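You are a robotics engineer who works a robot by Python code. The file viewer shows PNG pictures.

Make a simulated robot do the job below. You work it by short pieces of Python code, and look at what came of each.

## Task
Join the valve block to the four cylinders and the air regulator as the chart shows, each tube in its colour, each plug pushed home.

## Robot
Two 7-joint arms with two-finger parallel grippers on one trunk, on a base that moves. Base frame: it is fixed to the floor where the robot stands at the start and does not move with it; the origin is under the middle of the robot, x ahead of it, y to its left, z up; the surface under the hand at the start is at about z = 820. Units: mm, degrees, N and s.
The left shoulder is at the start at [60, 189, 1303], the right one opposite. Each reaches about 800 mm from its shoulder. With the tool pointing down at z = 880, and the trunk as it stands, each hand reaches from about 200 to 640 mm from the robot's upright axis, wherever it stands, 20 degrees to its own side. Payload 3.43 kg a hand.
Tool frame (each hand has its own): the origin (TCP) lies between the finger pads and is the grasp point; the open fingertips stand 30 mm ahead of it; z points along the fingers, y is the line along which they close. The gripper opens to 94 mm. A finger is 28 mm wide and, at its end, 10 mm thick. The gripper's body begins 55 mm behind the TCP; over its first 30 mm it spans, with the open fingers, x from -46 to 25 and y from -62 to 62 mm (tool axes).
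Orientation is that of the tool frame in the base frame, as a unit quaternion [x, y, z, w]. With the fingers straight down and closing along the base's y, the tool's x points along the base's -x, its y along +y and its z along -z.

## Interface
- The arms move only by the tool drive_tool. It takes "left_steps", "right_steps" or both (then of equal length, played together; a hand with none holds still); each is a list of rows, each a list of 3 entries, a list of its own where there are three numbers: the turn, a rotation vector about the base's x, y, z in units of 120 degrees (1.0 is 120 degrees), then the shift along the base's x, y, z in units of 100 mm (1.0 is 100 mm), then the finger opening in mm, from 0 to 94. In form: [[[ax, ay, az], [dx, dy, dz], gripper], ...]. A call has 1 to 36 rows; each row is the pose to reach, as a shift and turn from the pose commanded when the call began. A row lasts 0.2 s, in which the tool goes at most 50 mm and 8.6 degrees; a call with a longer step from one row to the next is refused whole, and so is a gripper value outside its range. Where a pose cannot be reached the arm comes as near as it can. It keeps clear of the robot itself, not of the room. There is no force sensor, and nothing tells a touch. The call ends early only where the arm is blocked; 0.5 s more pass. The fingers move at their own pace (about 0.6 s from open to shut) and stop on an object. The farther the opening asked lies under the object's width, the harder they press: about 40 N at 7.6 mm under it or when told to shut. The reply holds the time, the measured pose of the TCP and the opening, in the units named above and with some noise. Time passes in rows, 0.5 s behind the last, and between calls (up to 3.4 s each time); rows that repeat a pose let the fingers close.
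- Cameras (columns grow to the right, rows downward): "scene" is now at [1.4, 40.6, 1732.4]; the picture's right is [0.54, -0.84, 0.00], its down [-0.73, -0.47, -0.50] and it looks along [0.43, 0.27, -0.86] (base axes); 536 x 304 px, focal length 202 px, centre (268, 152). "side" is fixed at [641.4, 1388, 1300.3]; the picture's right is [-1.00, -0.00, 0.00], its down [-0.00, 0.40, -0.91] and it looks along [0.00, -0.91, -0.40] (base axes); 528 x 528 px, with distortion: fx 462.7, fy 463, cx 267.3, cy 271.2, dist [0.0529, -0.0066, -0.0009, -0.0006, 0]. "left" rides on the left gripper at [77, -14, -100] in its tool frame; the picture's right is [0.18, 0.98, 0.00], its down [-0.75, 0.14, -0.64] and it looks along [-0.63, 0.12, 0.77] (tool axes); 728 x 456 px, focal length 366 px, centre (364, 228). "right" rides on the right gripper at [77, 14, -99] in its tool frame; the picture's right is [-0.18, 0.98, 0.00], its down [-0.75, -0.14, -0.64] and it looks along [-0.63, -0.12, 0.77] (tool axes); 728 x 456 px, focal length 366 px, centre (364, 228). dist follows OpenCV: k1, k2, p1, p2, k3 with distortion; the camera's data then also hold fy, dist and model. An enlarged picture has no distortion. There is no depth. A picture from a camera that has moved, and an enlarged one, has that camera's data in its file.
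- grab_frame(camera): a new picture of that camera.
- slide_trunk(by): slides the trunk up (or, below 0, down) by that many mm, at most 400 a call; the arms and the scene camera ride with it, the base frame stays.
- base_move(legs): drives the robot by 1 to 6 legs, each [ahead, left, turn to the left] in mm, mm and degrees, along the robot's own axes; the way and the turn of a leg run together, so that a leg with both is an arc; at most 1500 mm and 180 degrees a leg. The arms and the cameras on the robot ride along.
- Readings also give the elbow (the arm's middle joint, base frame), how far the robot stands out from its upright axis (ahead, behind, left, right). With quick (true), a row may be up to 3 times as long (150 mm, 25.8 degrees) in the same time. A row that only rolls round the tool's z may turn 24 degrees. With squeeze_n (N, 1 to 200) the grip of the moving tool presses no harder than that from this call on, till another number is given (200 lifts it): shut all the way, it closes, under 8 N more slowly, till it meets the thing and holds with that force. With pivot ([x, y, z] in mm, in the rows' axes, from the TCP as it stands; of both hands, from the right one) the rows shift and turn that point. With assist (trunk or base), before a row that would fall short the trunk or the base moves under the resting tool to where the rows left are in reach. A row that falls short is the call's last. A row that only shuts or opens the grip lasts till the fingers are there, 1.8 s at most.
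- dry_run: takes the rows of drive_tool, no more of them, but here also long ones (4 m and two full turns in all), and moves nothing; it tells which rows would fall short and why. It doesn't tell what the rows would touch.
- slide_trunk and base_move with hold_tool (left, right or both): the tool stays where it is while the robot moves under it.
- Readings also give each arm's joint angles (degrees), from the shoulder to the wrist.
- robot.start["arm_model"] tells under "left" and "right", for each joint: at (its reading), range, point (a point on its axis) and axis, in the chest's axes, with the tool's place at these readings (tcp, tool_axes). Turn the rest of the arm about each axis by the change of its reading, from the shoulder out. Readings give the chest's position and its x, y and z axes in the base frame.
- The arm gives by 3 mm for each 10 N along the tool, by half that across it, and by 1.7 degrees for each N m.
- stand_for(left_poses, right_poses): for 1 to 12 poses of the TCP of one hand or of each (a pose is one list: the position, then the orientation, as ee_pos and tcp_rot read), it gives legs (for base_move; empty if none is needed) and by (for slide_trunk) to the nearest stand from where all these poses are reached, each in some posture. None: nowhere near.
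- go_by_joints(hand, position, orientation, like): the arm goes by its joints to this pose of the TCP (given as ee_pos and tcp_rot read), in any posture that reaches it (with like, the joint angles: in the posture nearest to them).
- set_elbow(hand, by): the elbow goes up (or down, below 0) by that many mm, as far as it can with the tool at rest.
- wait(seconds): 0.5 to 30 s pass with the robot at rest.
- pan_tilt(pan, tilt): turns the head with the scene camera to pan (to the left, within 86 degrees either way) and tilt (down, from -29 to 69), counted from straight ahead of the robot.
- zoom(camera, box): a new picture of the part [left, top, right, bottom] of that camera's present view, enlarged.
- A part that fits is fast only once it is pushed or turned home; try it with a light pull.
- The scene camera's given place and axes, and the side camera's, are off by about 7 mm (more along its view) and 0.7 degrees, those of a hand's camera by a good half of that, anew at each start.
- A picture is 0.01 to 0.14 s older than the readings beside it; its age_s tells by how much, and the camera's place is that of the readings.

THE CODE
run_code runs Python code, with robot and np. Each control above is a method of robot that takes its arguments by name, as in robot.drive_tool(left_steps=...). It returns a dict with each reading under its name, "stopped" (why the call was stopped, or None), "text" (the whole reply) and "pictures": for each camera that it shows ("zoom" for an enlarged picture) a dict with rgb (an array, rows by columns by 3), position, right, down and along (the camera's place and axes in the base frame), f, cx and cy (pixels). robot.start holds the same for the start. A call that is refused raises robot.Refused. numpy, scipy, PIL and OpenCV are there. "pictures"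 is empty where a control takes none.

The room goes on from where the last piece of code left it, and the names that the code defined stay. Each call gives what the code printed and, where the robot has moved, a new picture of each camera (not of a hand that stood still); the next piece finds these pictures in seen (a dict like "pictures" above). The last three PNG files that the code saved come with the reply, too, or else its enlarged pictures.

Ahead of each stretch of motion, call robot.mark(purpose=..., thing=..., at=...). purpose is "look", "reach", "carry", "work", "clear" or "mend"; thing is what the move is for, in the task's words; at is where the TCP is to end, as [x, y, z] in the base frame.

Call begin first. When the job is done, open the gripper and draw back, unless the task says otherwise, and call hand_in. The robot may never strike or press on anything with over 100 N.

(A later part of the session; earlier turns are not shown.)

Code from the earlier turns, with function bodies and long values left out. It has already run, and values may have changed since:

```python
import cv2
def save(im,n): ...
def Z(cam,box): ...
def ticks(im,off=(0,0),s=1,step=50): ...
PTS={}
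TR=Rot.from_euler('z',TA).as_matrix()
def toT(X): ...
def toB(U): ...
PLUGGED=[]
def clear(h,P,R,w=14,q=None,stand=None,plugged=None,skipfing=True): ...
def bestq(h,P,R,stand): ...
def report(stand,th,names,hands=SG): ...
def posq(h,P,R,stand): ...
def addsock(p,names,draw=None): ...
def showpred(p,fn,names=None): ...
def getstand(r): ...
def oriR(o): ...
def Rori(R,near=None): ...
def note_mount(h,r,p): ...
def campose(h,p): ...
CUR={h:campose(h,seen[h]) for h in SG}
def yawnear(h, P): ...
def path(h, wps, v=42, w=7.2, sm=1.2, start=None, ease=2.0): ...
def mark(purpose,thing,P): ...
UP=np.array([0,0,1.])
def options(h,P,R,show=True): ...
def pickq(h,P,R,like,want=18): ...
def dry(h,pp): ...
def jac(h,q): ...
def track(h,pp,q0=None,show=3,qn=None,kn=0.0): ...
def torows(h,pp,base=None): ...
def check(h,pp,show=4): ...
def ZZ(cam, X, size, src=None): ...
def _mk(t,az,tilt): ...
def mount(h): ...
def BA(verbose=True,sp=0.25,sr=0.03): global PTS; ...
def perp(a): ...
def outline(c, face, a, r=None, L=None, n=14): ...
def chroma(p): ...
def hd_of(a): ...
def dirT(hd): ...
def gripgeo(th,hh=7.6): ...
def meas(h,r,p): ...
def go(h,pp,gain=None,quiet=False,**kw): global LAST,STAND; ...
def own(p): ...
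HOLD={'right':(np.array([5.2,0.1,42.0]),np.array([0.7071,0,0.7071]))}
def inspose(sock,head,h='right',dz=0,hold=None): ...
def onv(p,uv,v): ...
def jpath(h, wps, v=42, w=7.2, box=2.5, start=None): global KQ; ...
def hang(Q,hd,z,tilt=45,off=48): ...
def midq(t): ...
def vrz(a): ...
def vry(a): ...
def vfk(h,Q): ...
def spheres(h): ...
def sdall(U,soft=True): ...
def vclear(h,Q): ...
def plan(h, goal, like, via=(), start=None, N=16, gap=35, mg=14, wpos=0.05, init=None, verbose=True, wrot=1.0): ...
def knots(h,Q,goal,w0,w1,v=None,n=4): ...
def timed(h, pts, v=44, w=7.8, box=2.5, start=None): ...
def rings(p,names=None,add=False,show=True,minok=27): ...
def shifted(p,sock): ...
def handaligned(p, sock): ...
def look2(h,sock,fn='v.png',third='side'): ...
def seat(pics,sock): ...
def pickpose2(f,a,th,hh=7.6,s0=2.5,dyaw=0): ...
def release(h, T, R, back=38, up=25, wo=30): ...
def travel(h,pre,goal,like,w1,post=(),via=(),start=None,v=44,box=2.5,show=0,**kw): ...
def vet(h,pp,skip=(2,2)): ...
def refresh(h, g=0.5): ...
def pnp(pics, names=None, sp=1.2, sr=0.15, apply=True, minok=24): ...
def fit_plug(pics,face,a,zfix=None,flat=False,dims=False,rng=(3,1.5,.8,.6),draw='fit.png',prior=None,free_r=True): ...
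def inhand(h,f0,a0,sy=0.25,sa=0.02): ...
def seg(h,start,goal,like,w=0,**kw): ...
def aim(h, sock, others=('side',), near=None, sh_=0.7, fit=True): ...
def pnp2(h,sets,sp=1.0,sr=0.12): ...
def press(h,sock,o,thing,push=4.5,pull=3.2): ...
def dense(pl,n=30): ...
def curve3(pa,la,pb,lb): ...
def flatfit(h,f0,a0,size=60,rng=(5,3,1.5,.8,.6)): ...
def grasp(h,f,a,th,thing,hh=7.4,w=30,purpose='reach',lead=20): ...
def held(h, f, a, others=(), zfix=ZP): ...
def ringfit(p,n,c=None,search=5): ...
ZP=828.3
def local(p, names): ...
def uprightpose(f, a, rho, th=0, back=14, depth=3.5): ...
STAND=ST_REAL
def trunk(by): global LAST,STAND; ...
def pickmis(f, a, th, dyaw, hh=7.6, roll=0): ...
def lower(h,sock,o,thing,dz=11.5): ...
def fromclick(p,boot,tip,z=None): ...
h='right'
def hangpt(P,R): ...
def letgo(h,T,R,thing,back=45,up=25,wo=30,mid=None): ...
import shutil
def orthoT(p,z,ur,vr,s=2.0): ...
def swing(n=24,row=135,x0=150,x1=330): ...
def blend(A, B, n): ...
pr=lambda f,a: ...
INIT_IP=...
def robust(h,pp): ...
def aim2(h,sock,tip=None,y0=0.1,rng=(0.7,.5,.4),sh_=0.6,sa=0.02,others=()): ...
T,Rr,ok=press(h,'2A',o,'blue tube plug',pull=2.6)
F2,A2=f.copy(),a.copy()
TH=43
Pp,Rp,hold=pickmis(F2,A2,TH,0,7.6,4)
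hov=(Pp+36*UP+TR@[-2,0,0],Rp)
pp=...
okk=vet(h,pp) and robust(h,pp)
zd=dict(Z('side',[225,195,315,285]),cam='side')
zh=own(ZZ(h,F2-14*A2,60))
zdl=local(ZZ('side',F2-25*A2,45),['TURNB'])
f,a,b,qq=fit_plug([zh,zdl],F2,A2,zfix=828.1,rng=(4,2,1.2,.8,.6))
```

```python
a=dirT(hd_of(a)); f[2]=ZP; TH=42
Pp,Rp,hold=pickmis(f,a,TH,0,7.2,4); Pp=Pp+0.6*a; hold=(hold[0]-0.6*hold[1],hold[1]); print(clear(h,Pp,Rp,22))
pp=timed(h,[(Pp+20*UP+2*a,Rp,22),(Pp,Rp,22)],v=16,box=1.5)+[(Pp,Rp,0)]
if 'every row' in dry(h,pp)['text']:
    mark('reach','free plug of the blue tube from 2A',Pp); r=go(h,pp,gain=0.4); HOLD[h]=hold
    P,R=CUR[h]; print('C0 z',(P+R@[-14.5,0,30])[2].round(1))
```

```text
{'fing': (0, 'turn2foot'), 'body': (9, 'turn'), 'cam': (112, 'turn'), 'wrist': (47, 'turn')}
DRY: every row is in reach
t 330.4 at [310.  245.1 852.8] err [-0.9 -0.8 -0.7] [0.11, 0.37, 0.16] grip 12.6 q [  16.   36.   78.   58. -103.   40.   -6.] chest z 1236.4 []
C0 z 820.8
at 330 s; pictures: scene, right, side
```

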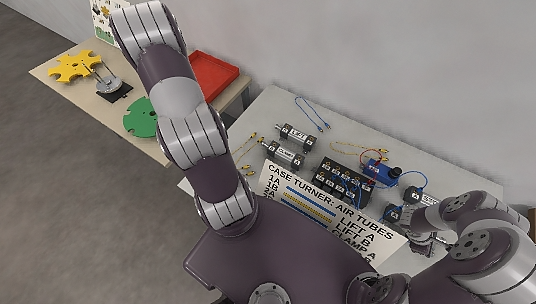

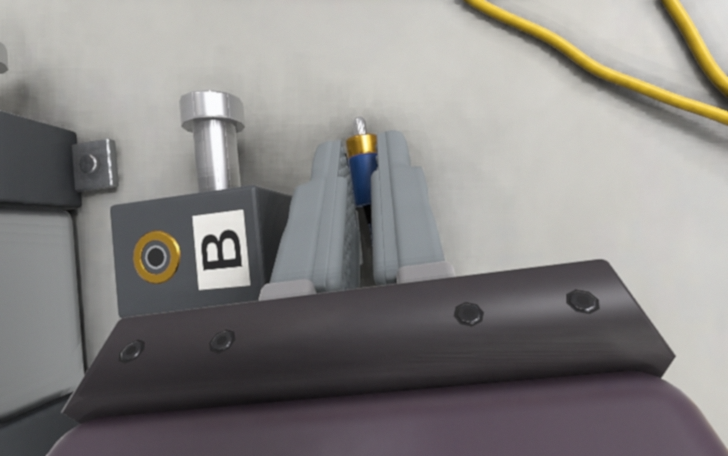

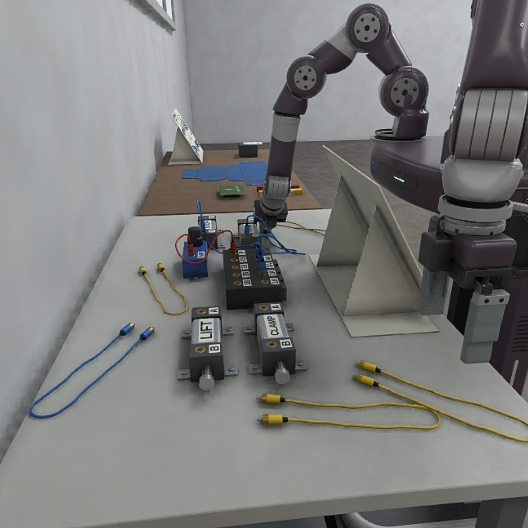

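```python
held(h,f,a)
P,R=CUR[h]
pre=[(P+12*UP+TR@[-2,0,0],R,0,22),(P+55*UP+TR@[-8,4,0],R,0,35)]
q=track(h,[x[:3] for x in pre],show=0)[-1]
gi=inspose('CLAMPA',64,dz=22); gpre=(gi[0]+30*UP+TR@[-10,-10,0],gi[1]); options(h,*gi)
pB,stB=seg(h,(pre[-1][0],R,0,q),gpre,[-33,48,30,92,-32,-42,4],via=[toB((300,290,1030)),toB((315,480,1080)),toB((320,680,1040))],wpos=0.2,N=20)
pp=timed(h,pre+pB+[(gi[0],gi[1],0,15)],v=40,box=3)
check(h,pp,show=2)
print([round(np.linalg.norm(x[0]+x[1]@(HOLD[h][0]-36*HOLD[h][1])-PTS['2A']-36*UP)) for x in pp])
okk=vet(h,pp) and robust(h,pp)
```

```text
in tool [7.49, -0.03, 40.78] [0.744, -0.009, 0.669] planned [7.75, 0.0, 40.34] [np.float64(-0.12)] (24, 0.48)
   (1, 1, -1) [ -32.   25.   83.   51.  130.   31. -157.] psi 158 m 12 (25, 'clamp')
   (-1, -1, 1) [-32.  47.  36.  91. -35. -43.   5.] psi 174 m 56 (25, 'clamp')
plan cost 196 end q [-31.  38.  42.  93. -37. -42.   6.] margin 14.0 clear 35.0
0 [309. 245. 857.] [  4. -42. -90.] [  16.   35.   78.   59. -103.   40.   -6.] ('fing', (3, 'turn2foot'))
2 [305. 250. 897.] [  4. -41. -90.] [  16.   24.   79.   67. -101.   39.   -8.] ('fing', (16, 'turn'))
4 [302. 269. 967.] [  5. -38. -95.] [ 14.   7.  75.  83. -92.  35. -12.] ('arm', (55, 'chart'))
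6 [ 303.  312. 1025.] [   8.  -31. -100.] [ 10.  -5.  67.  98. -79.  30. -16.] ('body', (68, 'chart'))
8 [ 308.  381. 1054.] [  13.  -21. -102.] [  2. -11.  59. 108. -66.  22. -18.] ('body', (50, 'chart'))
10 [ 314.  456. 1069.] [  17.   -9. -103.] [ -6. -11.  51. 115. -53.  14. -19.] ('body', (48, 'chart'))
12 [ 317.  532. 1068.] [  19.    3. -105.] [-14.  -3.  41. 121. -41.   3. -21.] ('body', (48, 'chart'))
14 [ 318.  607. 1054.] [  19.   15. -107.] [-20.  14.  23. 129. -38. -12. -14.] ('cam', (36, 'chart'))
16 [ 326.  679. 1030.] [  18.   27. -109.] [-26.  25.  22. 124. -39. -25.  -4.] ('cam', (42, 'chart'))
18 [344. 738. 986.] [  19.   37. -113.] [-29.  38.  25. 113. -36. -38.   0.] ('cam', (42, 'chart'))
20 [359. 772. 946.] [  21.   43. -116.] [-31.  48.  26. 103. -34. -45.   2.] ('fing', (46, 'clamp'))
22 [366. 779. 928.] [  21.   43. -116.] [-32.  53.  25.  99. -34. -45.   3.] ('fing', (28, 'clamp'))
23 [366. 780. 926.] [  21.   43. -116.] [-32.  53.  25.  98. -34. -45.   3.] ('fing', (25, 'clamp'))
rows 24 min margin 6 worst (3, 0, ('fing', (3, 'turn2foot')))
[404, 401, 394, 384, 374, 360, 340, 313, 283, 254, 226, 201, 177, 157, 143, 137, 136, 138, 144, 152, 159, 162, 163, 163]
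rows 24 end q [-32.  53.  25.  98. -34. -45.   3.] margin 6.0 clear 16.0 row 2 sphere 0
DRY: every row is in reach
[([-34.0, -45.0, 3.0], 0.57, 8), ([-37.0, -41.0, 7.0], 0.85, 6), ([-39.0, -39.0, 10.0], 0.69, 6)]
at 330 s; pictures: scene, side, fit.png
```

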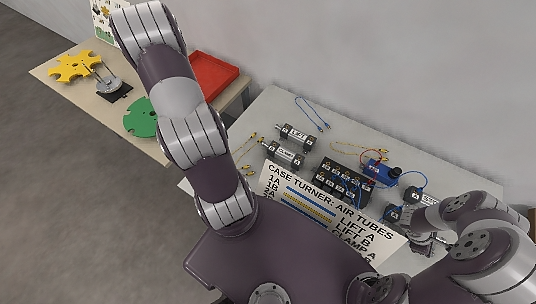

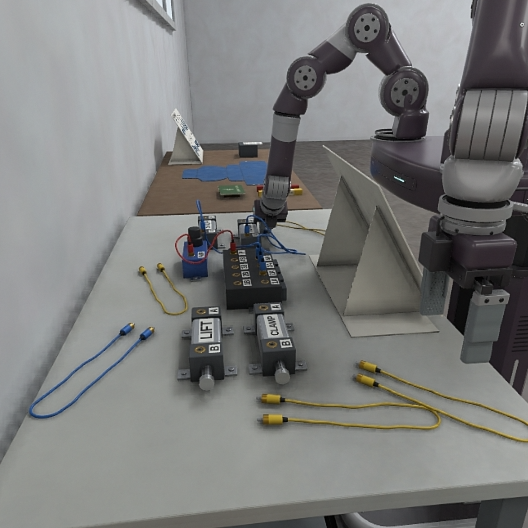

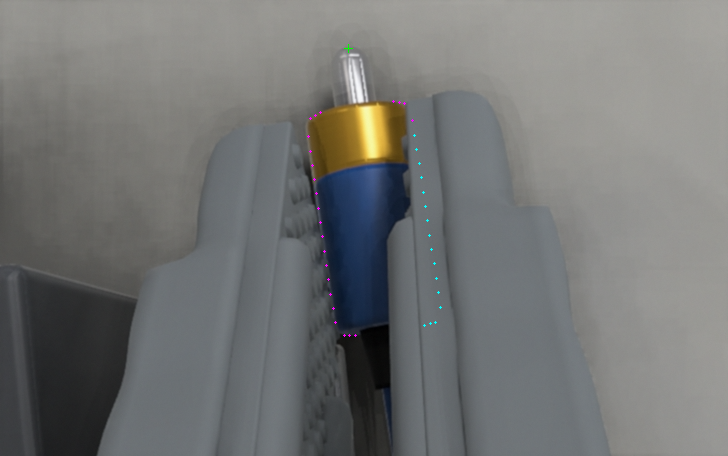

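```python
if okk:
    mark('carry','blue tube plug to CLAMP A',gi[0]); r=go(h,pp,gain=0.8)
```

```text
t 335.6 at [366.5 779.1 925.3] err [ 0.1 -1.4 -0.4] [-0.06, 0.15, -0.06] grip 12.5 q [-32.  45.  42.  86. -36. -42.   6.] chest z 1243.7 []
at 336 s; pictures: scene, right, side
```

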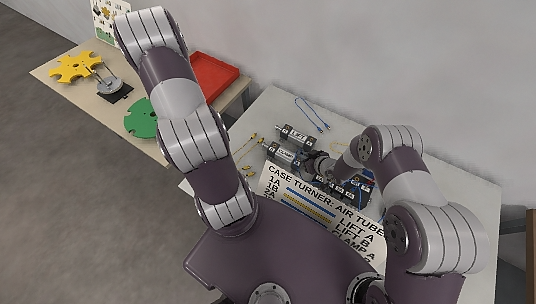

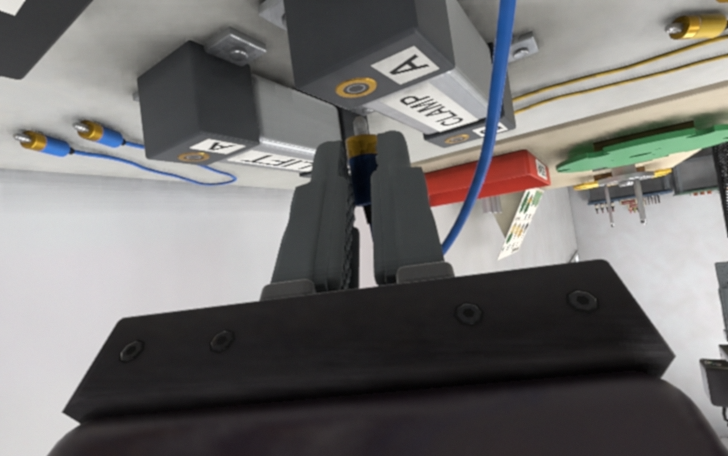

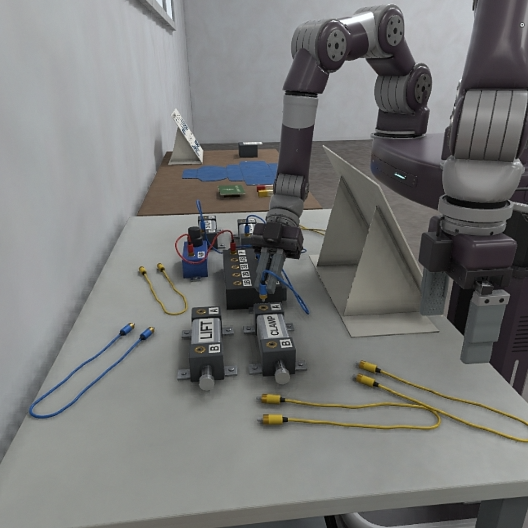

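```python
refresh(h)
o,a,o0=aim(h,'CLAMPA',others=('side',),near=['CLAMPB','LIFTA'])
zd=dict(Z('side',[195,205,345,355]),cam='side'); save(cv2.resize(zd['rgb'],None,fx=1.7,fy=1.7,interpolation=cv2.INTER_CUBIC),'d1.png')
```

```text
settled [-0.5  0.5  0.1]
pnp ['CLAMPA'] shift [0.08, 0.27, 0.65] turn [0.01, -0.0, 0.0] res 0.1 scales [np.float64(1.014)]
pnp [('CLAMPA', 1.014), ('CLAMPB', 1.011), ('LIFTA', 1.005)] shift [0.11, 0.31, 0.6] turn [0.08, -0.03, 0.0] res 0.7
prior [0.19, -0.83, 22.29] axis [-0.002, 0.001, -1.0]
side ring off [-0.12, -0.0] scale 0.994 36 0.27
fit   [-0.1, -1.1, 22.31] axis [-0.02, -0.03, -0.999] [np.float64(-0.14), np.float64(-0.34)] (52, 0.64) in tool [7.72, 0.1, 40.49] [0.767, 0.003, 0.642]
at 336 s; pictures: fit.png, d1.png
```

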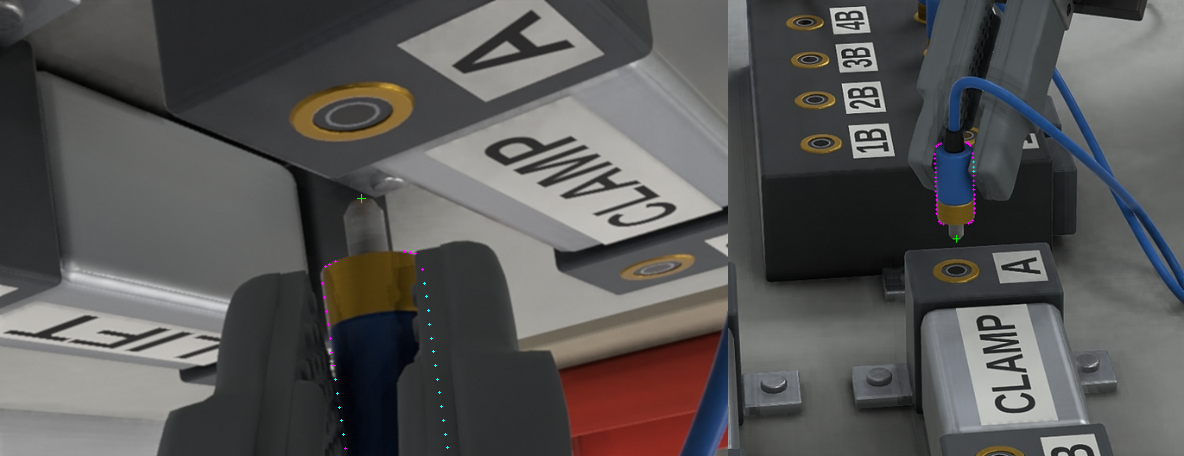

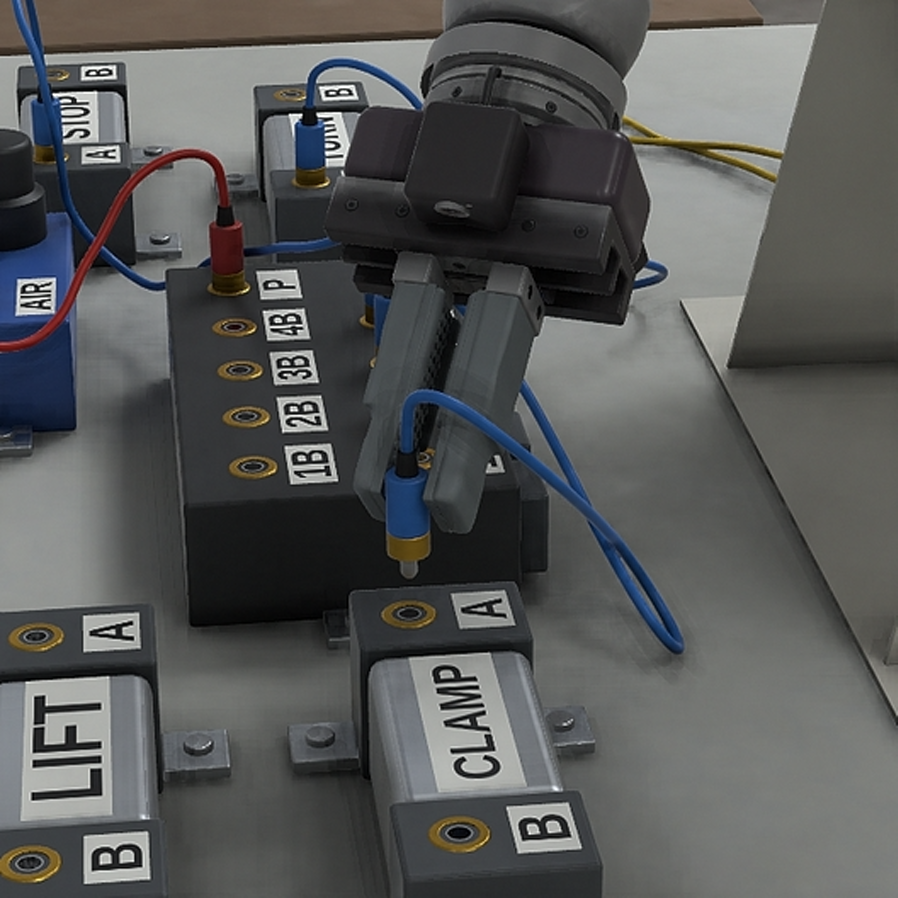

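```python
T,Rr,ok=press(h,'CLAMPA',o,'blue tube plug',pull=2.6); print(ok)
```

```text
t 337.4 at [366.7 780.5 899.1] err [0.5 0.3 3.8] [0.41, -0.47, -0.14] grip 12.5 q [-32.  50.  42.  82. -35. -44.   4.] chest z 1242.6 []
pressed: hand is [ 0.5  0.3 -0.7] from the seat
t 338.1 at [366.7 780.5 906.2] err [ 0.8  1.4 -2.5] [-0.36, 0.03, -0.09] grip 12.5 q [-32.  49.  42.  82. -35. -43.   5.] chest z 1243.0 []
True
at 338 s; pictures: scene, right, side
```

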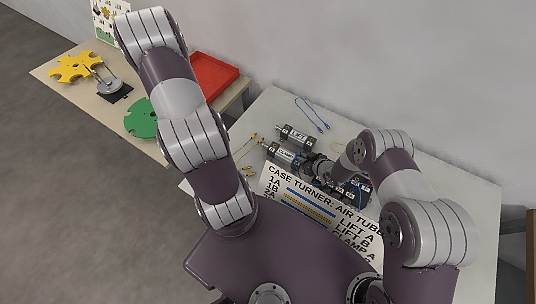

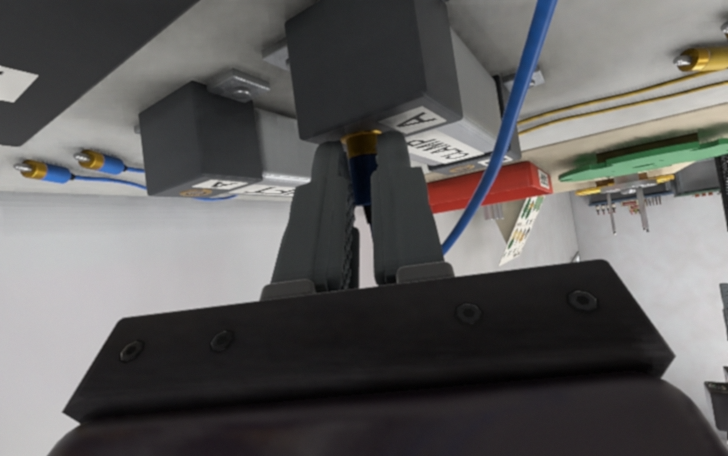

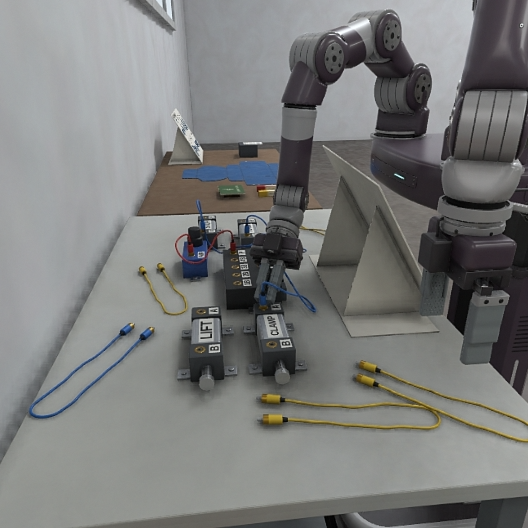

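```python
look2(h,'CLAMPA')
zs=dict(Z('scene',[360,220,508,304]),cam='scene'); save(ticks(cv2.resize(zs['rgb'],None,fx=2,fy=2,interpolation=cv2.INTER_CUBIC),s=2),'s1.png')
```

```text
at 338 s; pictures: v.png, s1.png
```

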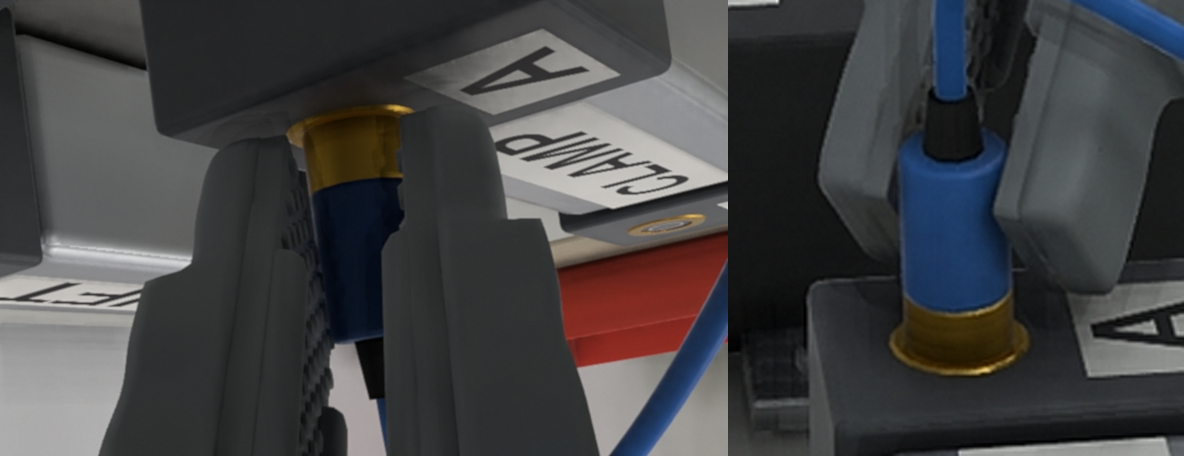

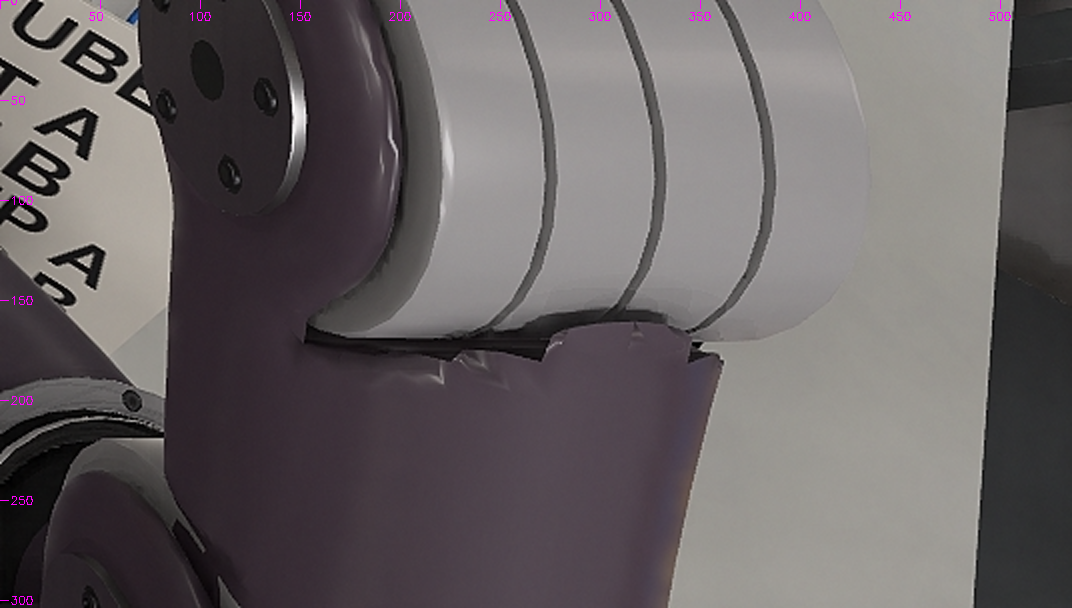

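```python
PLUGGED.append('CLAMPA')
rows,Bk=release(h,T-0.7*UP,Rr,back=42,up=18,wo=28); q=track(h,[Bk],show=0)[-1]; print(clear(h,Bk[0],Bk[1],28,q,STAND))
for (u,v,hd) in [(112,307,130),(112,307,150),(72,268,150),(72,268,170)]:
    A=dirT(hd); Pp,Rp,_=pickpose2(toB((u,v,ZP))+36*A,A,44,8); print(u,v,hd); options(h,Pp,Rp)
```

```text
{'fing': (33, 'pCLAMPA'), 'body': (57, 'chart'), 'cam': (43, 'chart'), 'wrist': (53, 'chart'), 'arm': (44, 'chart')}
112 307 130
   (1, -1, 1) [ 54.  81.  -5. 110.  -5.  38.   1.] psi 186 m 17 (41, 'table')
   (1, -1, -1) [54. 56. 45. 77. -4. 46. -0.] psi 178 m 9 (41, 'table')
112 307 150
   (1, -1, 1) [ 46.  71.  15. 100. -18.  38.   3.] psi 186 m 17 (41, 'table')
   (1, -1, -1) [ 46.  53.  50.  75. -15.  46.  -1.] psi 178 m 9 (41, 'table')
72 268 150
   (1, -1, 1) [ 56.  75.   6. 104. -29.  39.   4.] psi 186 m 16 (41, 'table')
   (1, -1, -1) [ 56.  55.  47.  76. -25.  46.  -1.] psi 178 m 9 (41, 'table')
   (-1, 1, 1) [ 56.  37.  92.  31. 160. -63. 170.] psi 160 m 2 (41, 'table')
72 268 170
   (1, -1, 1) [ 48.  79.  -1. 114. -48.  35.  13.] psi 192 m 20 (41, 'table')
   (1, -1, -1) [ 48.  46.  64.  69. -37.  46.  -2.] psi 178 m 9 (41, 'table')
   (-1, 1, 1) [ 48.  34.  92.  40. 149. -56. 170.] psi 166 m 2 (41, 'table')
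   (-1, 1, -1) [  48.   79.   -1.  114.  132.  -35. -167.] psi 192 m 5 (41, 'table')
at 338 s; pictures: none, as the robot has not moved
```

```python
r=letgo(h,T,Rr,'blue tube plug in CLAMP A',back=42,up=18,wo=28)
A4=dirT(148); F4=toB((95,285,ZP))+36*A4
Pp,Rp,hold=pickpose2(F4,A4,44,8); hov=(Pp+70*UP-10*A4,Rp)
best=None
for init in (None,[[-15,20,30,115,-50,-15,0],[10,25,20,120,-50,10,5],[35,40,15,115,-35,28,5]]):
    pp=travel(h,[],hov,[50,55,15,112,-22,38,3],30,via=[toB((345,720,1020)),toB((345,450,1040)),toB((260,300,1010))],N=22,gap=55,init=init,show=1)
    c=plan.cost; okk=robust(h,pp); print(len(pp),okk)
    if okk and (best is None or c<best[0]): best=(c,pp)
pp=best[1]; check(h,pp,show=3); okk=vet(h,pp)
```

```text
DRY: every row is in reach
t 339.8 at [352.8 752.8 949.8] err [-0.6  1.1  0.8] [0.23, 0.03, -0.12] grip 27.3 q [-29.  38.  44.  93. -38. -45.   4.] chest z 1243.2 []
plan cost 241 end q [ 51.  61.  10. 109. -19.  44.  -0.] margin 11.0 clear 38.0
[[ 353.  753.  950.  -28.   39.   43.   94.  -38.  -45.    4.]
 [ 366.  712. 1000.  -24.   29.   37.  104.  -42.  -35.    7.]
 [ 364.  668. 1030.  -20.   23.   31.  113.  -47.  -26.   11.]
 [ 363.  606. 1035.  -15.   21.   27.  118.  -51.  -16.   14.]
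 [ 366.  538. 1036.   -8.   22.   22.  121.  -54.   -7.   14.]
 [ 367.  467. 1038.   -1.   24.   18.  122.  -53.    3.   13.]
 [ 346.  402. 1033.    6.   26.   15.  123.  -48.   11.   11.]
 [ 305.  352. 1017.   14.   31.   13.  123.  -41.   18.    7.]
 [ 260.  315.  998.   22.   36.   12.  121.  -34.   25.    5.]
 [ 209.  291.  975.   30.   43.   11.  118.  -28.   31.    2.]
 [ 154.  280.  948.   40.   52.   11.  114.  -23.   38.    1.]
 [ 102.  281.  922.   51.   61.   10.  109.  -19.   44.   -0.]]
[([-19.0, 43.0, 0.0], 0.79, 7), ([-18.0, 46.0, -1.0], 0.76, 7), ([-16.0, 53.0, -4.0], 0.81, 11)]
23 True
plan cost 241 end q [ 51.  61.  10. 109. -19.  44.  -0.] margin 11.0 clear 38.0
[[ 353.  753.  950.  -28.   39.   43.   94.  -38.  -45.    4.]
 [ 366.  712. 1000.  -24.   29.   37.  104.  -43.  -35.    8.]
 [ 364.  668. 1030.  -20.   23.   31.  113.  -47.  -25.   11.]
 [ 362.  606. 1035.  -15.   21.   27.  118.  -51.  -16.   14.]
 [ 366.  538. 1036.   -8.   22.   22.  121.  -54.   -6.   15.]
 [ 366.  466. 1038.   -1.   24.   18.  122.  -53.    3.   13.]
 [ 346.  402. 1033.    6.   26.   15.  122.  -48.   12.   10.]
 [ 305.  352. 1017.   13.   31.   13.  122.  -41.   19.    7.]
 [ 260.  315.  998.   22.   36.   12.  121.  -34.   25.    5.]
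 [ 209.  291.  975.   30.   43.   11.  118.  -28.   32.    2.]
 [ 154.  280.  948.   40.   52.   11.  114.  -23.   38.    1.]
 [ 102.  281.  922.   51.   61.   10.  109.  -19.   44.   -0.]]
[([-19.0, 43.0, 0.0], 0.79, 7), ([-18.0, 46.0, -1.0], 0.76, 7), ([-16.0, 53.0, -4.0], 0.81, 11)]
23 True
0 [356. 748. 956.] [  21.   43. -117.] [-28.  37.  44.  94. -39. -44.   4.] ('fing', (38, 'pCLAMPA'))
3 [ 364.  671. 1023.] [  21.   29. -122.] [-21.  21.  37. 109. -47. -26.  12.] ('cam', (59, 'chart'))
6 [ 365.  547. 1036.] [  18.    9. -131.] [ -9.  19.  26. 119. -58.  -7.  20.] ('cam', (54, 'chart'))
9 [ 355.  427. 1035.] [  11.   -7. -145.] [  3.  31.   4. 129. -58.   7.  20.] ('cam', (52, 'chart'))
12 [ 301.  349. 1015.] [  -4.  -12. -162.] [ 14.  39.  -2. 131. -43.  18.  10.] ('cam', (61, 'chart'))
15 [235. 302. 987.] [ -19.   -6. -179.] [ 26.  47.  -2. 127. -32.  27.   5.] ('body', (80, 'chart'))
18 [165. 282. 953.] [-32.   7. 164.] [ 38.  56.  -1. 121. -24.  36.   2.] ('body', (102, 'chart'))
21 [106. 280. 924.] [-37.  22. 149.] [ 50.  65.  -0. 115. -19.  43.   0.] ('body', (114, 'table'))
22 [102. 281. 922.] [-37.  23. 148.] [ 51.  66.  -0. 115. -19.  43.   0.] ('body', (111, 'table'))
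rows 23 min margin 12 worst (38, 0, ('fing', (38, 'pCLAMPA')))
rows 23 end q [ 51.  66.  -0. 115. -19.  43.   0.] margin 12.0 clear 50.0 row 3 sphere 0
DRY: every row is in reach
at 340 s; pictures: scene, right, side
```

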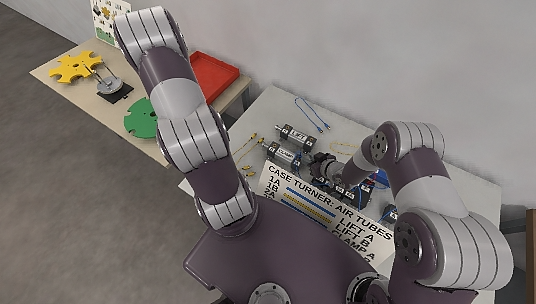

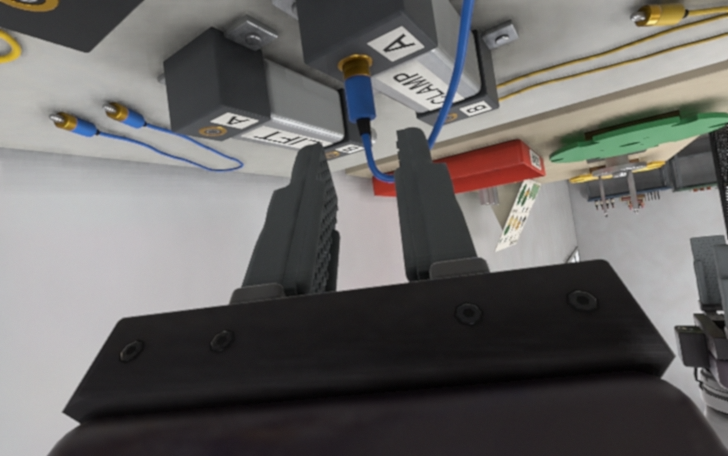

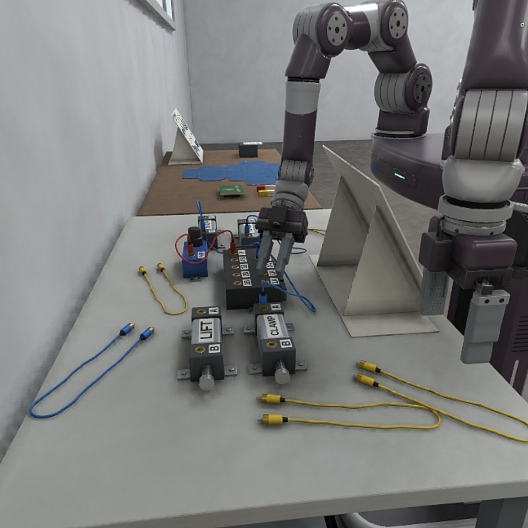

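```python
zd=dict(Z('side',[235,215,335,315]),cam='side'); save(cv2.resize(zd['rgb'],None,fx=1.7,fy=1.7,interpolation=cv2.INTER_CUBIC),'d1.png')
```

```text
at 340 s; pictures: d1.png
```

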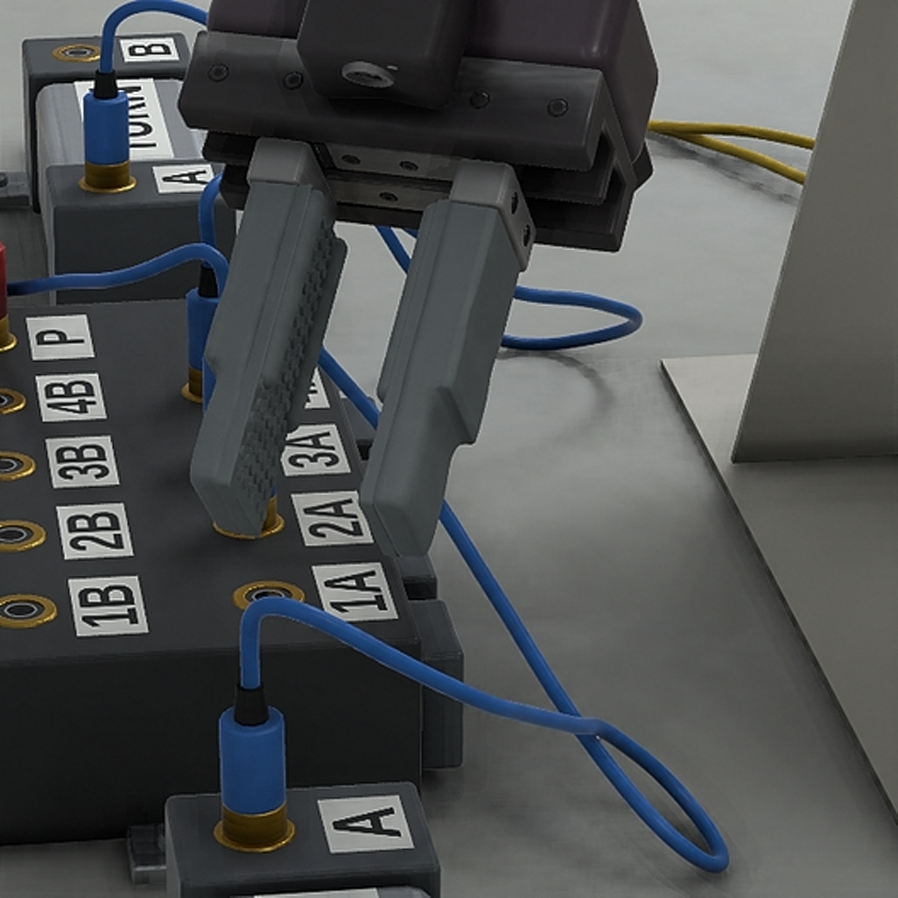

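```python
if okk:
    mark('reach','yellow tube plug for TURN B',hov[0]); r=go(h,pp,gain=0.8)
```

```text
t 344.9 at [101.9 281.3 922.2] err [0.4 0.6 0.3] [-0.02, -0.2, -0.07] grip 29.6 q [ 51.  60.  12. 109. -18.  44.   0.] chest z 1243.1 []
at 345 s; pictures: scene, right, side
```

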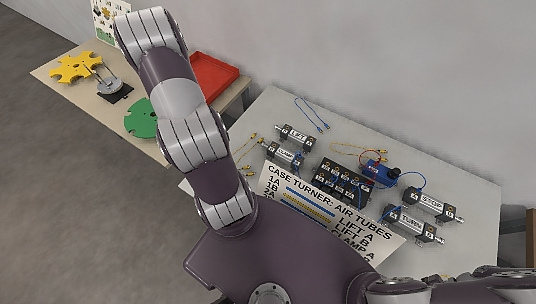

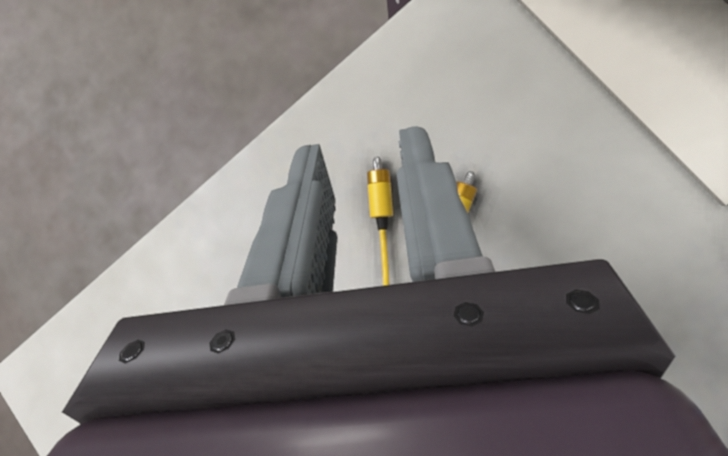

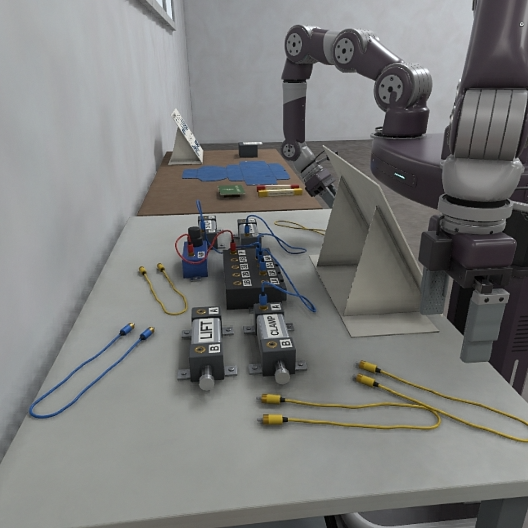

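```python
p=own(dict(refresh(h),cam=h))
fn,an=fromclick(p,(463,218),(474,171)); FY4b,AY4b=fn,an; print('other face',toT(fn))
f,a=fromclick(p,(384,229),(377,156)); f,a=flatfit(h,f,a,size=70)
zz=own(dict(Z('right',[340,130,520,245]),cam='right')); save(zz['rgb'],'z1.png')
for hd in (-30,0,20,40,60,80): print(hd); options(h,*inspose('TURNB',hd,dz=0,hold=hold))
```

```text
settled [0.7 0.  0.7]
click length 28.6 [127.3 320.4 828.3] 126.7
other face [115.9 335.7 828.3]
click length 45.0 [102.4 280.6 828.3] 145.6
plug [ 73.  300.3 828.3] 144.5 [np.float64(-0.09)] (40, 0.74)
-30
   (-1, 1, 1) [ 30.  43.  49.  98.   1. -56.   0.] psi 190 m 46 (4, 'turn')
   (-1, 1, -1) [ 30.  23.  81.  74.   1. -44.  -0.] psi 178 m 14 (4, 'turn')
0
   (1, 1, 1) [ 47.  60.  19. 111. 139.  53. 171.] psi 190 m 1 (4, 'turn')
   (1, 1, -1) [  47.   22.   88.   58.  123.   39. -166.] psi 168 m 6 (4, 'turn')
   (-1, -1, 1) [ 47.  35.  63.  80. -48. -45.   2.] psi 178 m 32 (4, 'turn')
   (-1, -1, -1) [ 47.  45.  45.  94. -44. -49.  -4.] psi 184 m 50 (4, 'turn')
20
   (1, 1, -1) [  53.   32.   77.   53.   90.   43. -155.] psi 162 m 12 (4, 'turn')
   (-1, -1, 1) [ 53.  52.  35.  89. -76. -45.   5.] psi 176 m 58 (4, 'turn')
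40
   (1, 1, -1) [  54.   66.   13.   89.   75.   48. -164.] psi 168 m 7 (4, 'turn')
   (-1, -1, 1) [  54.   56.   35.   74. -108.  -49.   21.] psi 164 m 56 (4, 'turn')
60
   (-1, -1, 1) [  52.   67.   21.   66. -129.  -59.   28.] psi 154 m 35 (4, 'turn')
80
   (-1, -1, 1) [  48.   85.   -3.   62. -144.  -72.   29.] psi 144 m 20 (4, 'turn')
at 345 s; pictures: fit.png, z1.png
```

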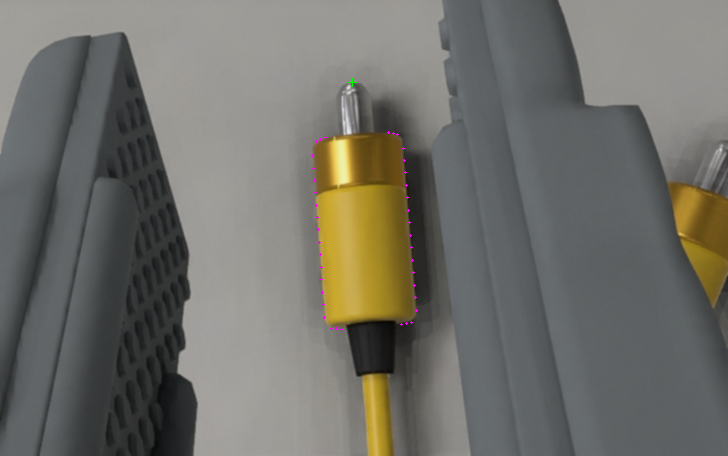

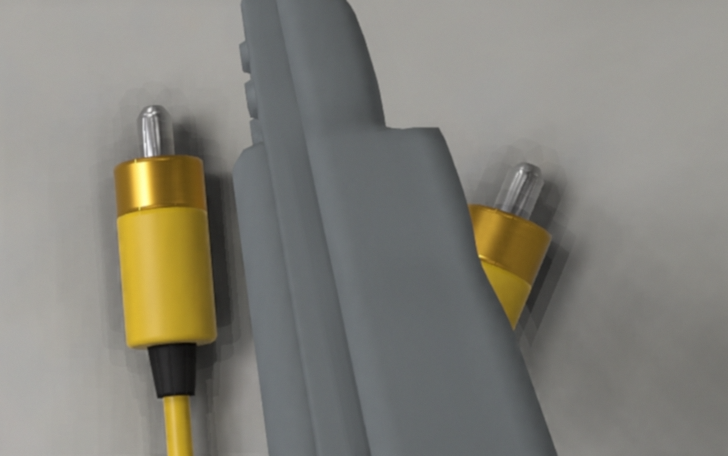

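```python
TH=44
Pp,Rp,hold=pickpose2(f,a,TH,7.9)
pp=timed(h,[(Pp+25*UP,Rp,28,24),(Pp,Rp,28,16)],v=20,box=1.5)+[(Pp,Rp,0)]
if 'every row' in dry(h,pp)['text']:
    mark('reach','yellow tube plug for TURN B',Pp); r=go(h,pp,gain=0.4); HOLD[h]=hold
    P,R=CUR[h]; print('C0 z',(P+R@[-14.5,0,30])[2].round(1))
```

```text
DRY: every row is in reach
t 346.8 at [100.7 280.2 851.9] err [ 0.4 -1.4 -0.4] [0.2, 0.25, 0.14] grip 11.5 q [ 52.  72.  12.  97. -17.  42.   1.] chest z 1243.1 []
C0 z 820.3
at 347 s; pictures: scene, right, side
```

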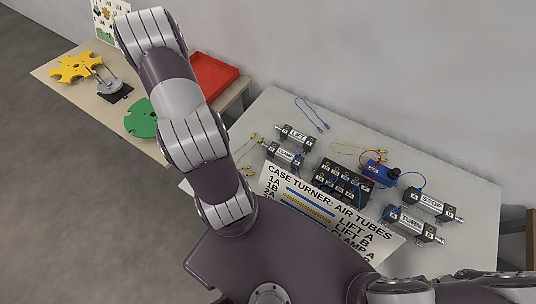

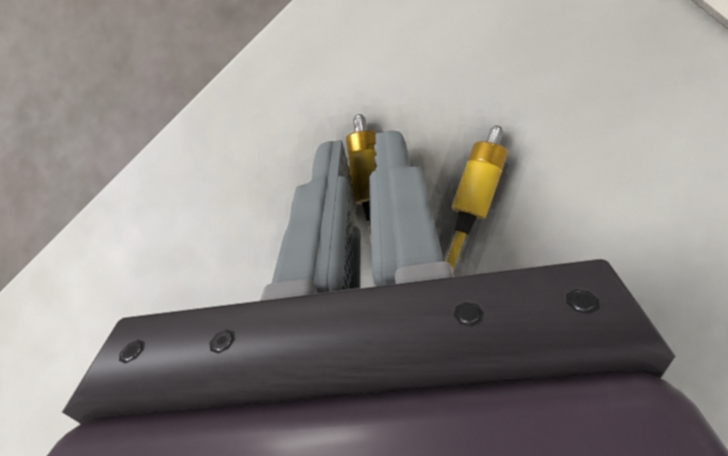

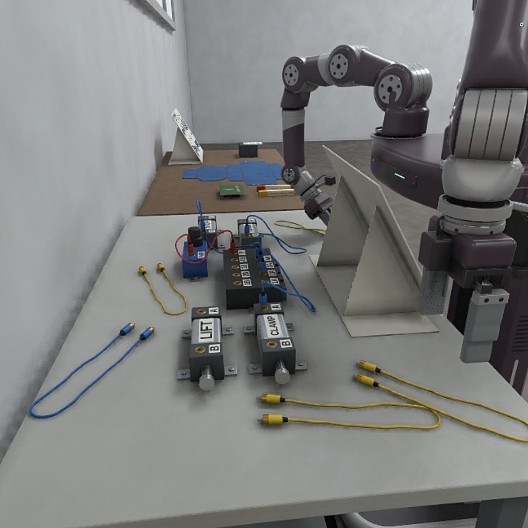

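```python
fo,ao=flatfit(h,FY4b,dirT(118),size=70); shutil.copy('fit.png','fit0.png')
held(h,f,a)
P,R=CUR[h]
pre=[(P+12*UP,R,0,22),(P+50*UP-10*a,R,0,35)]
q=track(h,[x[:3] for x in pre],show=0)[-1]
gi=inspose('TURNB',12,dz=22); gpre=(gi[0]+25*UP+TR@[-10,0,0],gi[1]); options(h,*gi)
pB,stB=seg(h,(pre[-1][0],R,0,q),gpre,[50,45,35,92,-62,-46,0],via=[toB((170,255,975)),toB((280,245,985))],wpos=0.15,N=14)
pp=timed(h,pre+pB+[(gi[0],gi[1],0,15)],v=38,box=3)
check(h,pp,show=3); okk=vet(h,pp) and robust(h,pp)
```

```text
plug [113.1 333.9 828.3] 117.3 [np.float64(-0.08)] (40, 0.86)
in tool [8.16, 0.03, 41.95] [0.717, -0.0, 0.697] planned [7.79, 0.0, 40.55] [np.float64(-0.07)] (20, 0.48)
   (1, 1, -1) [  51.   23.   80.   61.  101.   41. -158.] psi 164 m 14 (27, 'turn')
   (-1, -1, 1) [ 51.  44.  40.  94. -64. -45.   3.] psi 178 m 53 (27, 'turn')
   (-1, -1, -1) [ 51.  54.  21. 106. -61. -47.  -2.] psi 182 m 41 (27, 'turn')
plan cost 189 end q [ 52.  54.  13. 115. -62. -47.  -3.] margin 15.0 clear 58.0
0 [101. 280. 856.] [-36.  26. 145.] [ 52.  72.  13.  98. -17.  42.   1.] ('body', (45, 'table'))
3 [119. 270. 913.] [-34.  19. 149.] [ 49.  59.  12. 107. -19.  40.   1.] ('body', (108, 'table'))
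6 [156. 258. 956.] [-22.   3. 164.] [ 44.  44.  14. 119. -32.  25.   4.] ('arm', (119, 'chest'))
9 [208. 250. 977.] [ -4.  -3. 176.] [ 44.  35.  16. 125. -41.   7.   0.] ('body', (126, 'chart'))
12 [272. 246. 979.] [  18.    0. -176.] [ 48.  53. -14. 140. -53. -17.   2.] ('fing', (96, 'turn'))
15 [329. 247. 959.] [  39.    7. -170.] [ 52.  63. -13. 132. -59. -41.  -4.] ('fing', (57, 'turn'))
18 [353. 248. 930.] [  45.   10. -168.] [ 51.  71. -12. 126. -59. -48.  -6.] ('fing', (30, 'turn'))
19 [354. 248. 928.] [  45.   10. -168.] [ 51.  72. -12. 125. -59. -48.  -6.] ('fing', (27, 'turn'))
rows 20 min margin 6 worst (27, 19, ('fing', (27, 'turn')))
rows 20 end q [ 51.  72. -12. 125. -59. -48.  -6.] margin 6.0 clear 36.0 row 17 sphere 0
DRY: every row is in reach
[([-59.0, -48.0, -6.0], 0.57, 10), ([-60.0, -47.0, -3.0], 0.45, 19), ([99.0, 40.0, -155.0], 0.35, 36)]
at 347 s; pictures: scene, side, fit0.png, fit.png
```

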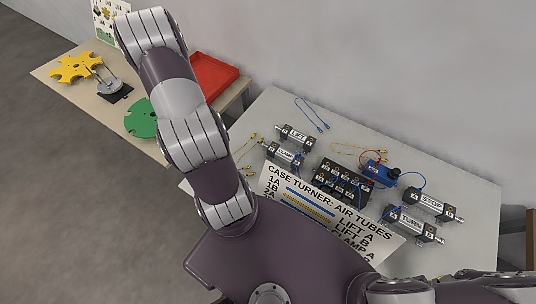

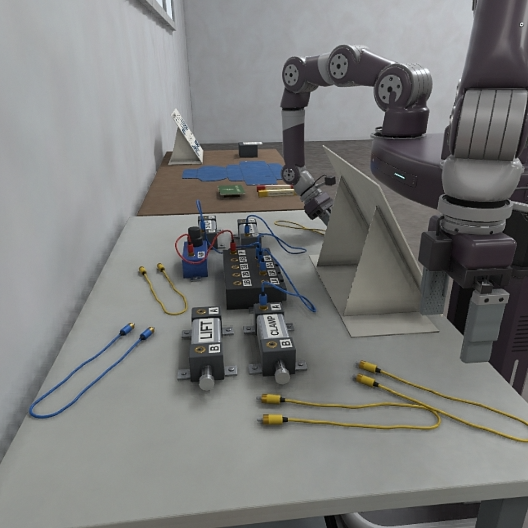

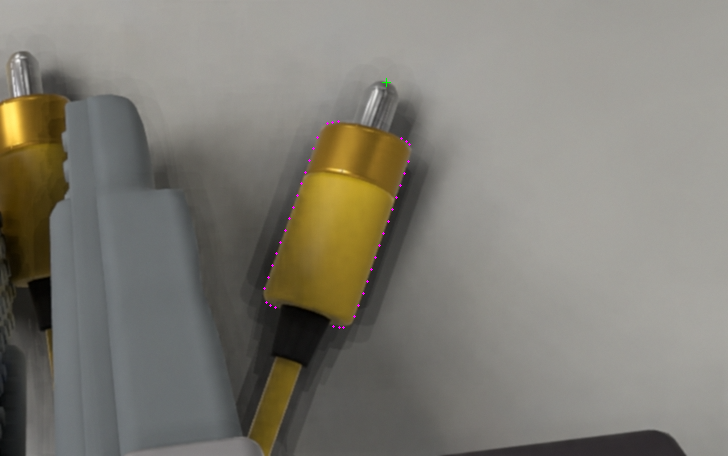

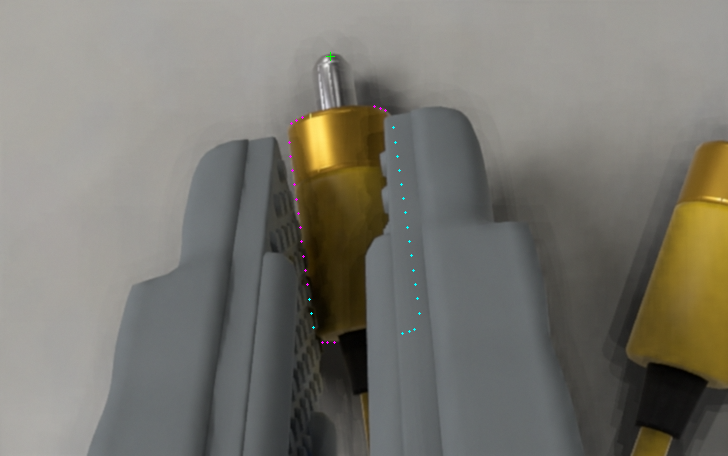

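```python
gi=inspose('TURNB',24,dz=22); gpre=(gi[0]+25*UP+TR@[-10,0,0],gi[1])
gm=(toB((215,250,978)),oriR([-2,-8,-168]))
pM,stM=seg(h,(pre[-1][0],R,0,q),gm,[40,38,12,125,-65,5,10],via=[toB((150,260,955))],wpos=0.1,N=7)
pB,stB=seg(h,stM,gpre,[53,52,25,95,-80,-45,5],N=8,wpos=0.1,via=[toB((290,245,980))])
pp=timed(h,pre+pM+pB+[(gi[0],gi[1],0,15)],v=38,box=3)
check(h,pp,show=3)
if vet(h,pp) and robust(h,pp):
    mark('carry','yellow tube plug to TURN B',gi[0]); r=go(h,pp,gain=0.8)
```

```text
plan cost 134 end q [ 41.  16.  45. 109. -50.  10.  -4.] margin 15.0 clear 62.0
plan cost 95 end q [ 54.  44.  33.  95. -86. -45.  11.] margin 36.0 clear 55.0
0 [101. 280. 856.] [-36.  26. 145.] [ 52.  72.  13.  98. -17.  42.   1.] ('body', (45, 'table'))
3 [116. 270. 909.] [-35.  20. 150.] [ 50.  60.  12. 106. -19.  41.  -1.] ('body', (103, 'table'))
6 [147. 259. 943.] [-26.   5. 167.] [ 45.  48.  14. 117. -31.  28.  -0.] ('arm', (121, 'chest'))
9 [188. 251. 966.] [ -11.   -5. -177.] [ 42.  35.  20. 121. -53.  14.   8.] ('body', (123, 'chart'))
12 [242. 247. 975.] [   7.   -6. -166.] [ 44.  19.  42. 110. -74.  -1.  17.] ('fing', (110, 'turn'))
15 [301. 244. 968.] [  27.    5. -161.] [ 50.  24.  47.  99. -79. -24.  13.] ('fing', (74, 'turn'))
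18 [345. 243. 946.] [  41.   17. -156.] [ 54.  39.  43.  88. -87. -43.  14.] ('fing', (45, 'turn'))
21 [355. 243. 928.] [  42.   19. -156.] [ 53.  44.  43.  83. -86. -44.  13.] ('fing', (27, 'turn'))
rows 22 min margin 12 worst (27, 21, ('fing', (27, 'turn')))
rows 22 end q [ 53.  44.  43.  83. -86. -44.  13.] margin 12.0 clear 35.0 row 19 sphere 0
DRY: every row is in reach
[([-86.0, -44.0, 13.0], 0.87, 10), ([-83.0, -45.0, 8.0], 0.77, 8), ([-87.0, -44.0, 14.0], 0.44, 15)]
t 352.2 at [355.6 243.4 927. ] err [ 0.4  0.7 -1.1] [0.01, 0.28, -0.17] grip 11.7 q [ 53.  41.  45.  83. -87. -44.  15.] chest z 1235.6 []
at 352 s; pictures: scene, right, side
```

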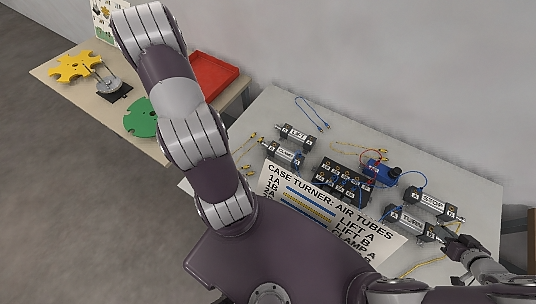

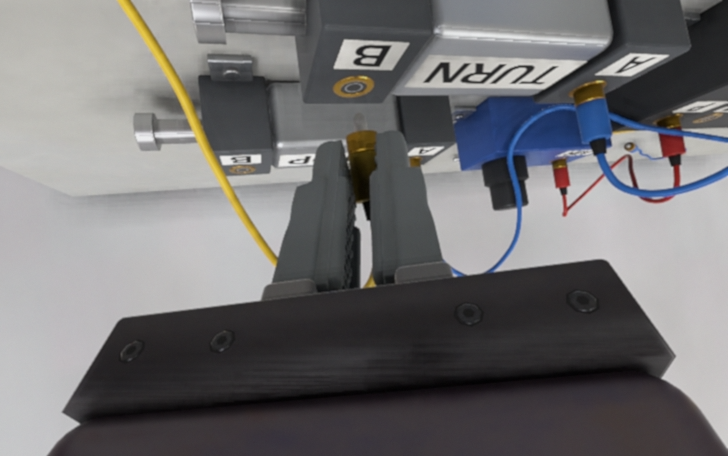

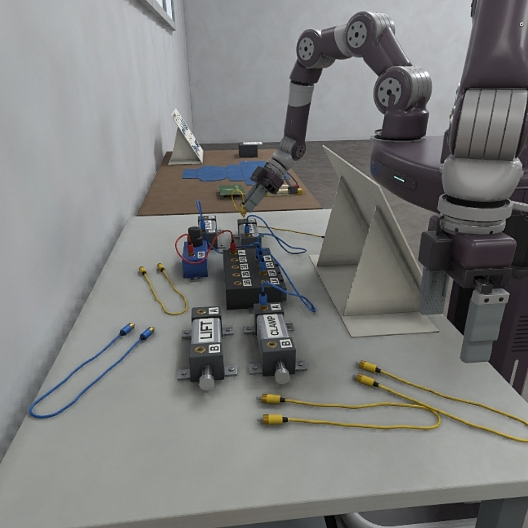

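```python
refresh(h)
o,a,o0=aim(h,'TURNB',others=('side',),near=[])
```

```text
settled [ 0.1  0.2 -1.4]
pnp ['TURNB'] shift [0.17, 0.23, 0.5] turn [0.0, -0.01, 0.0] res 0.1 scales [np.float64(0.996)]
pnp [('TURNB', 0.996)] shift [0.18, 0.24, 0.51] turn [0.0, -0.01, 0.0] res 0.0
prior [0.35, 0.72, 21.55] axis [-0.004, 0.0, -1.0]
side ring off [0.47, -0.18] scale 1.046 28 0.23
fit   [-1.25, 0.41, 21.97] axis [-0.037, -0.017, -0.999] [np.float64(-0.06), np.float64(-0.4)] (44, 0.59) in tool [8.97, 0.39, 40.52] [0.743, -0.002, 0.669]
at 352 s; pictures: fit.png
```

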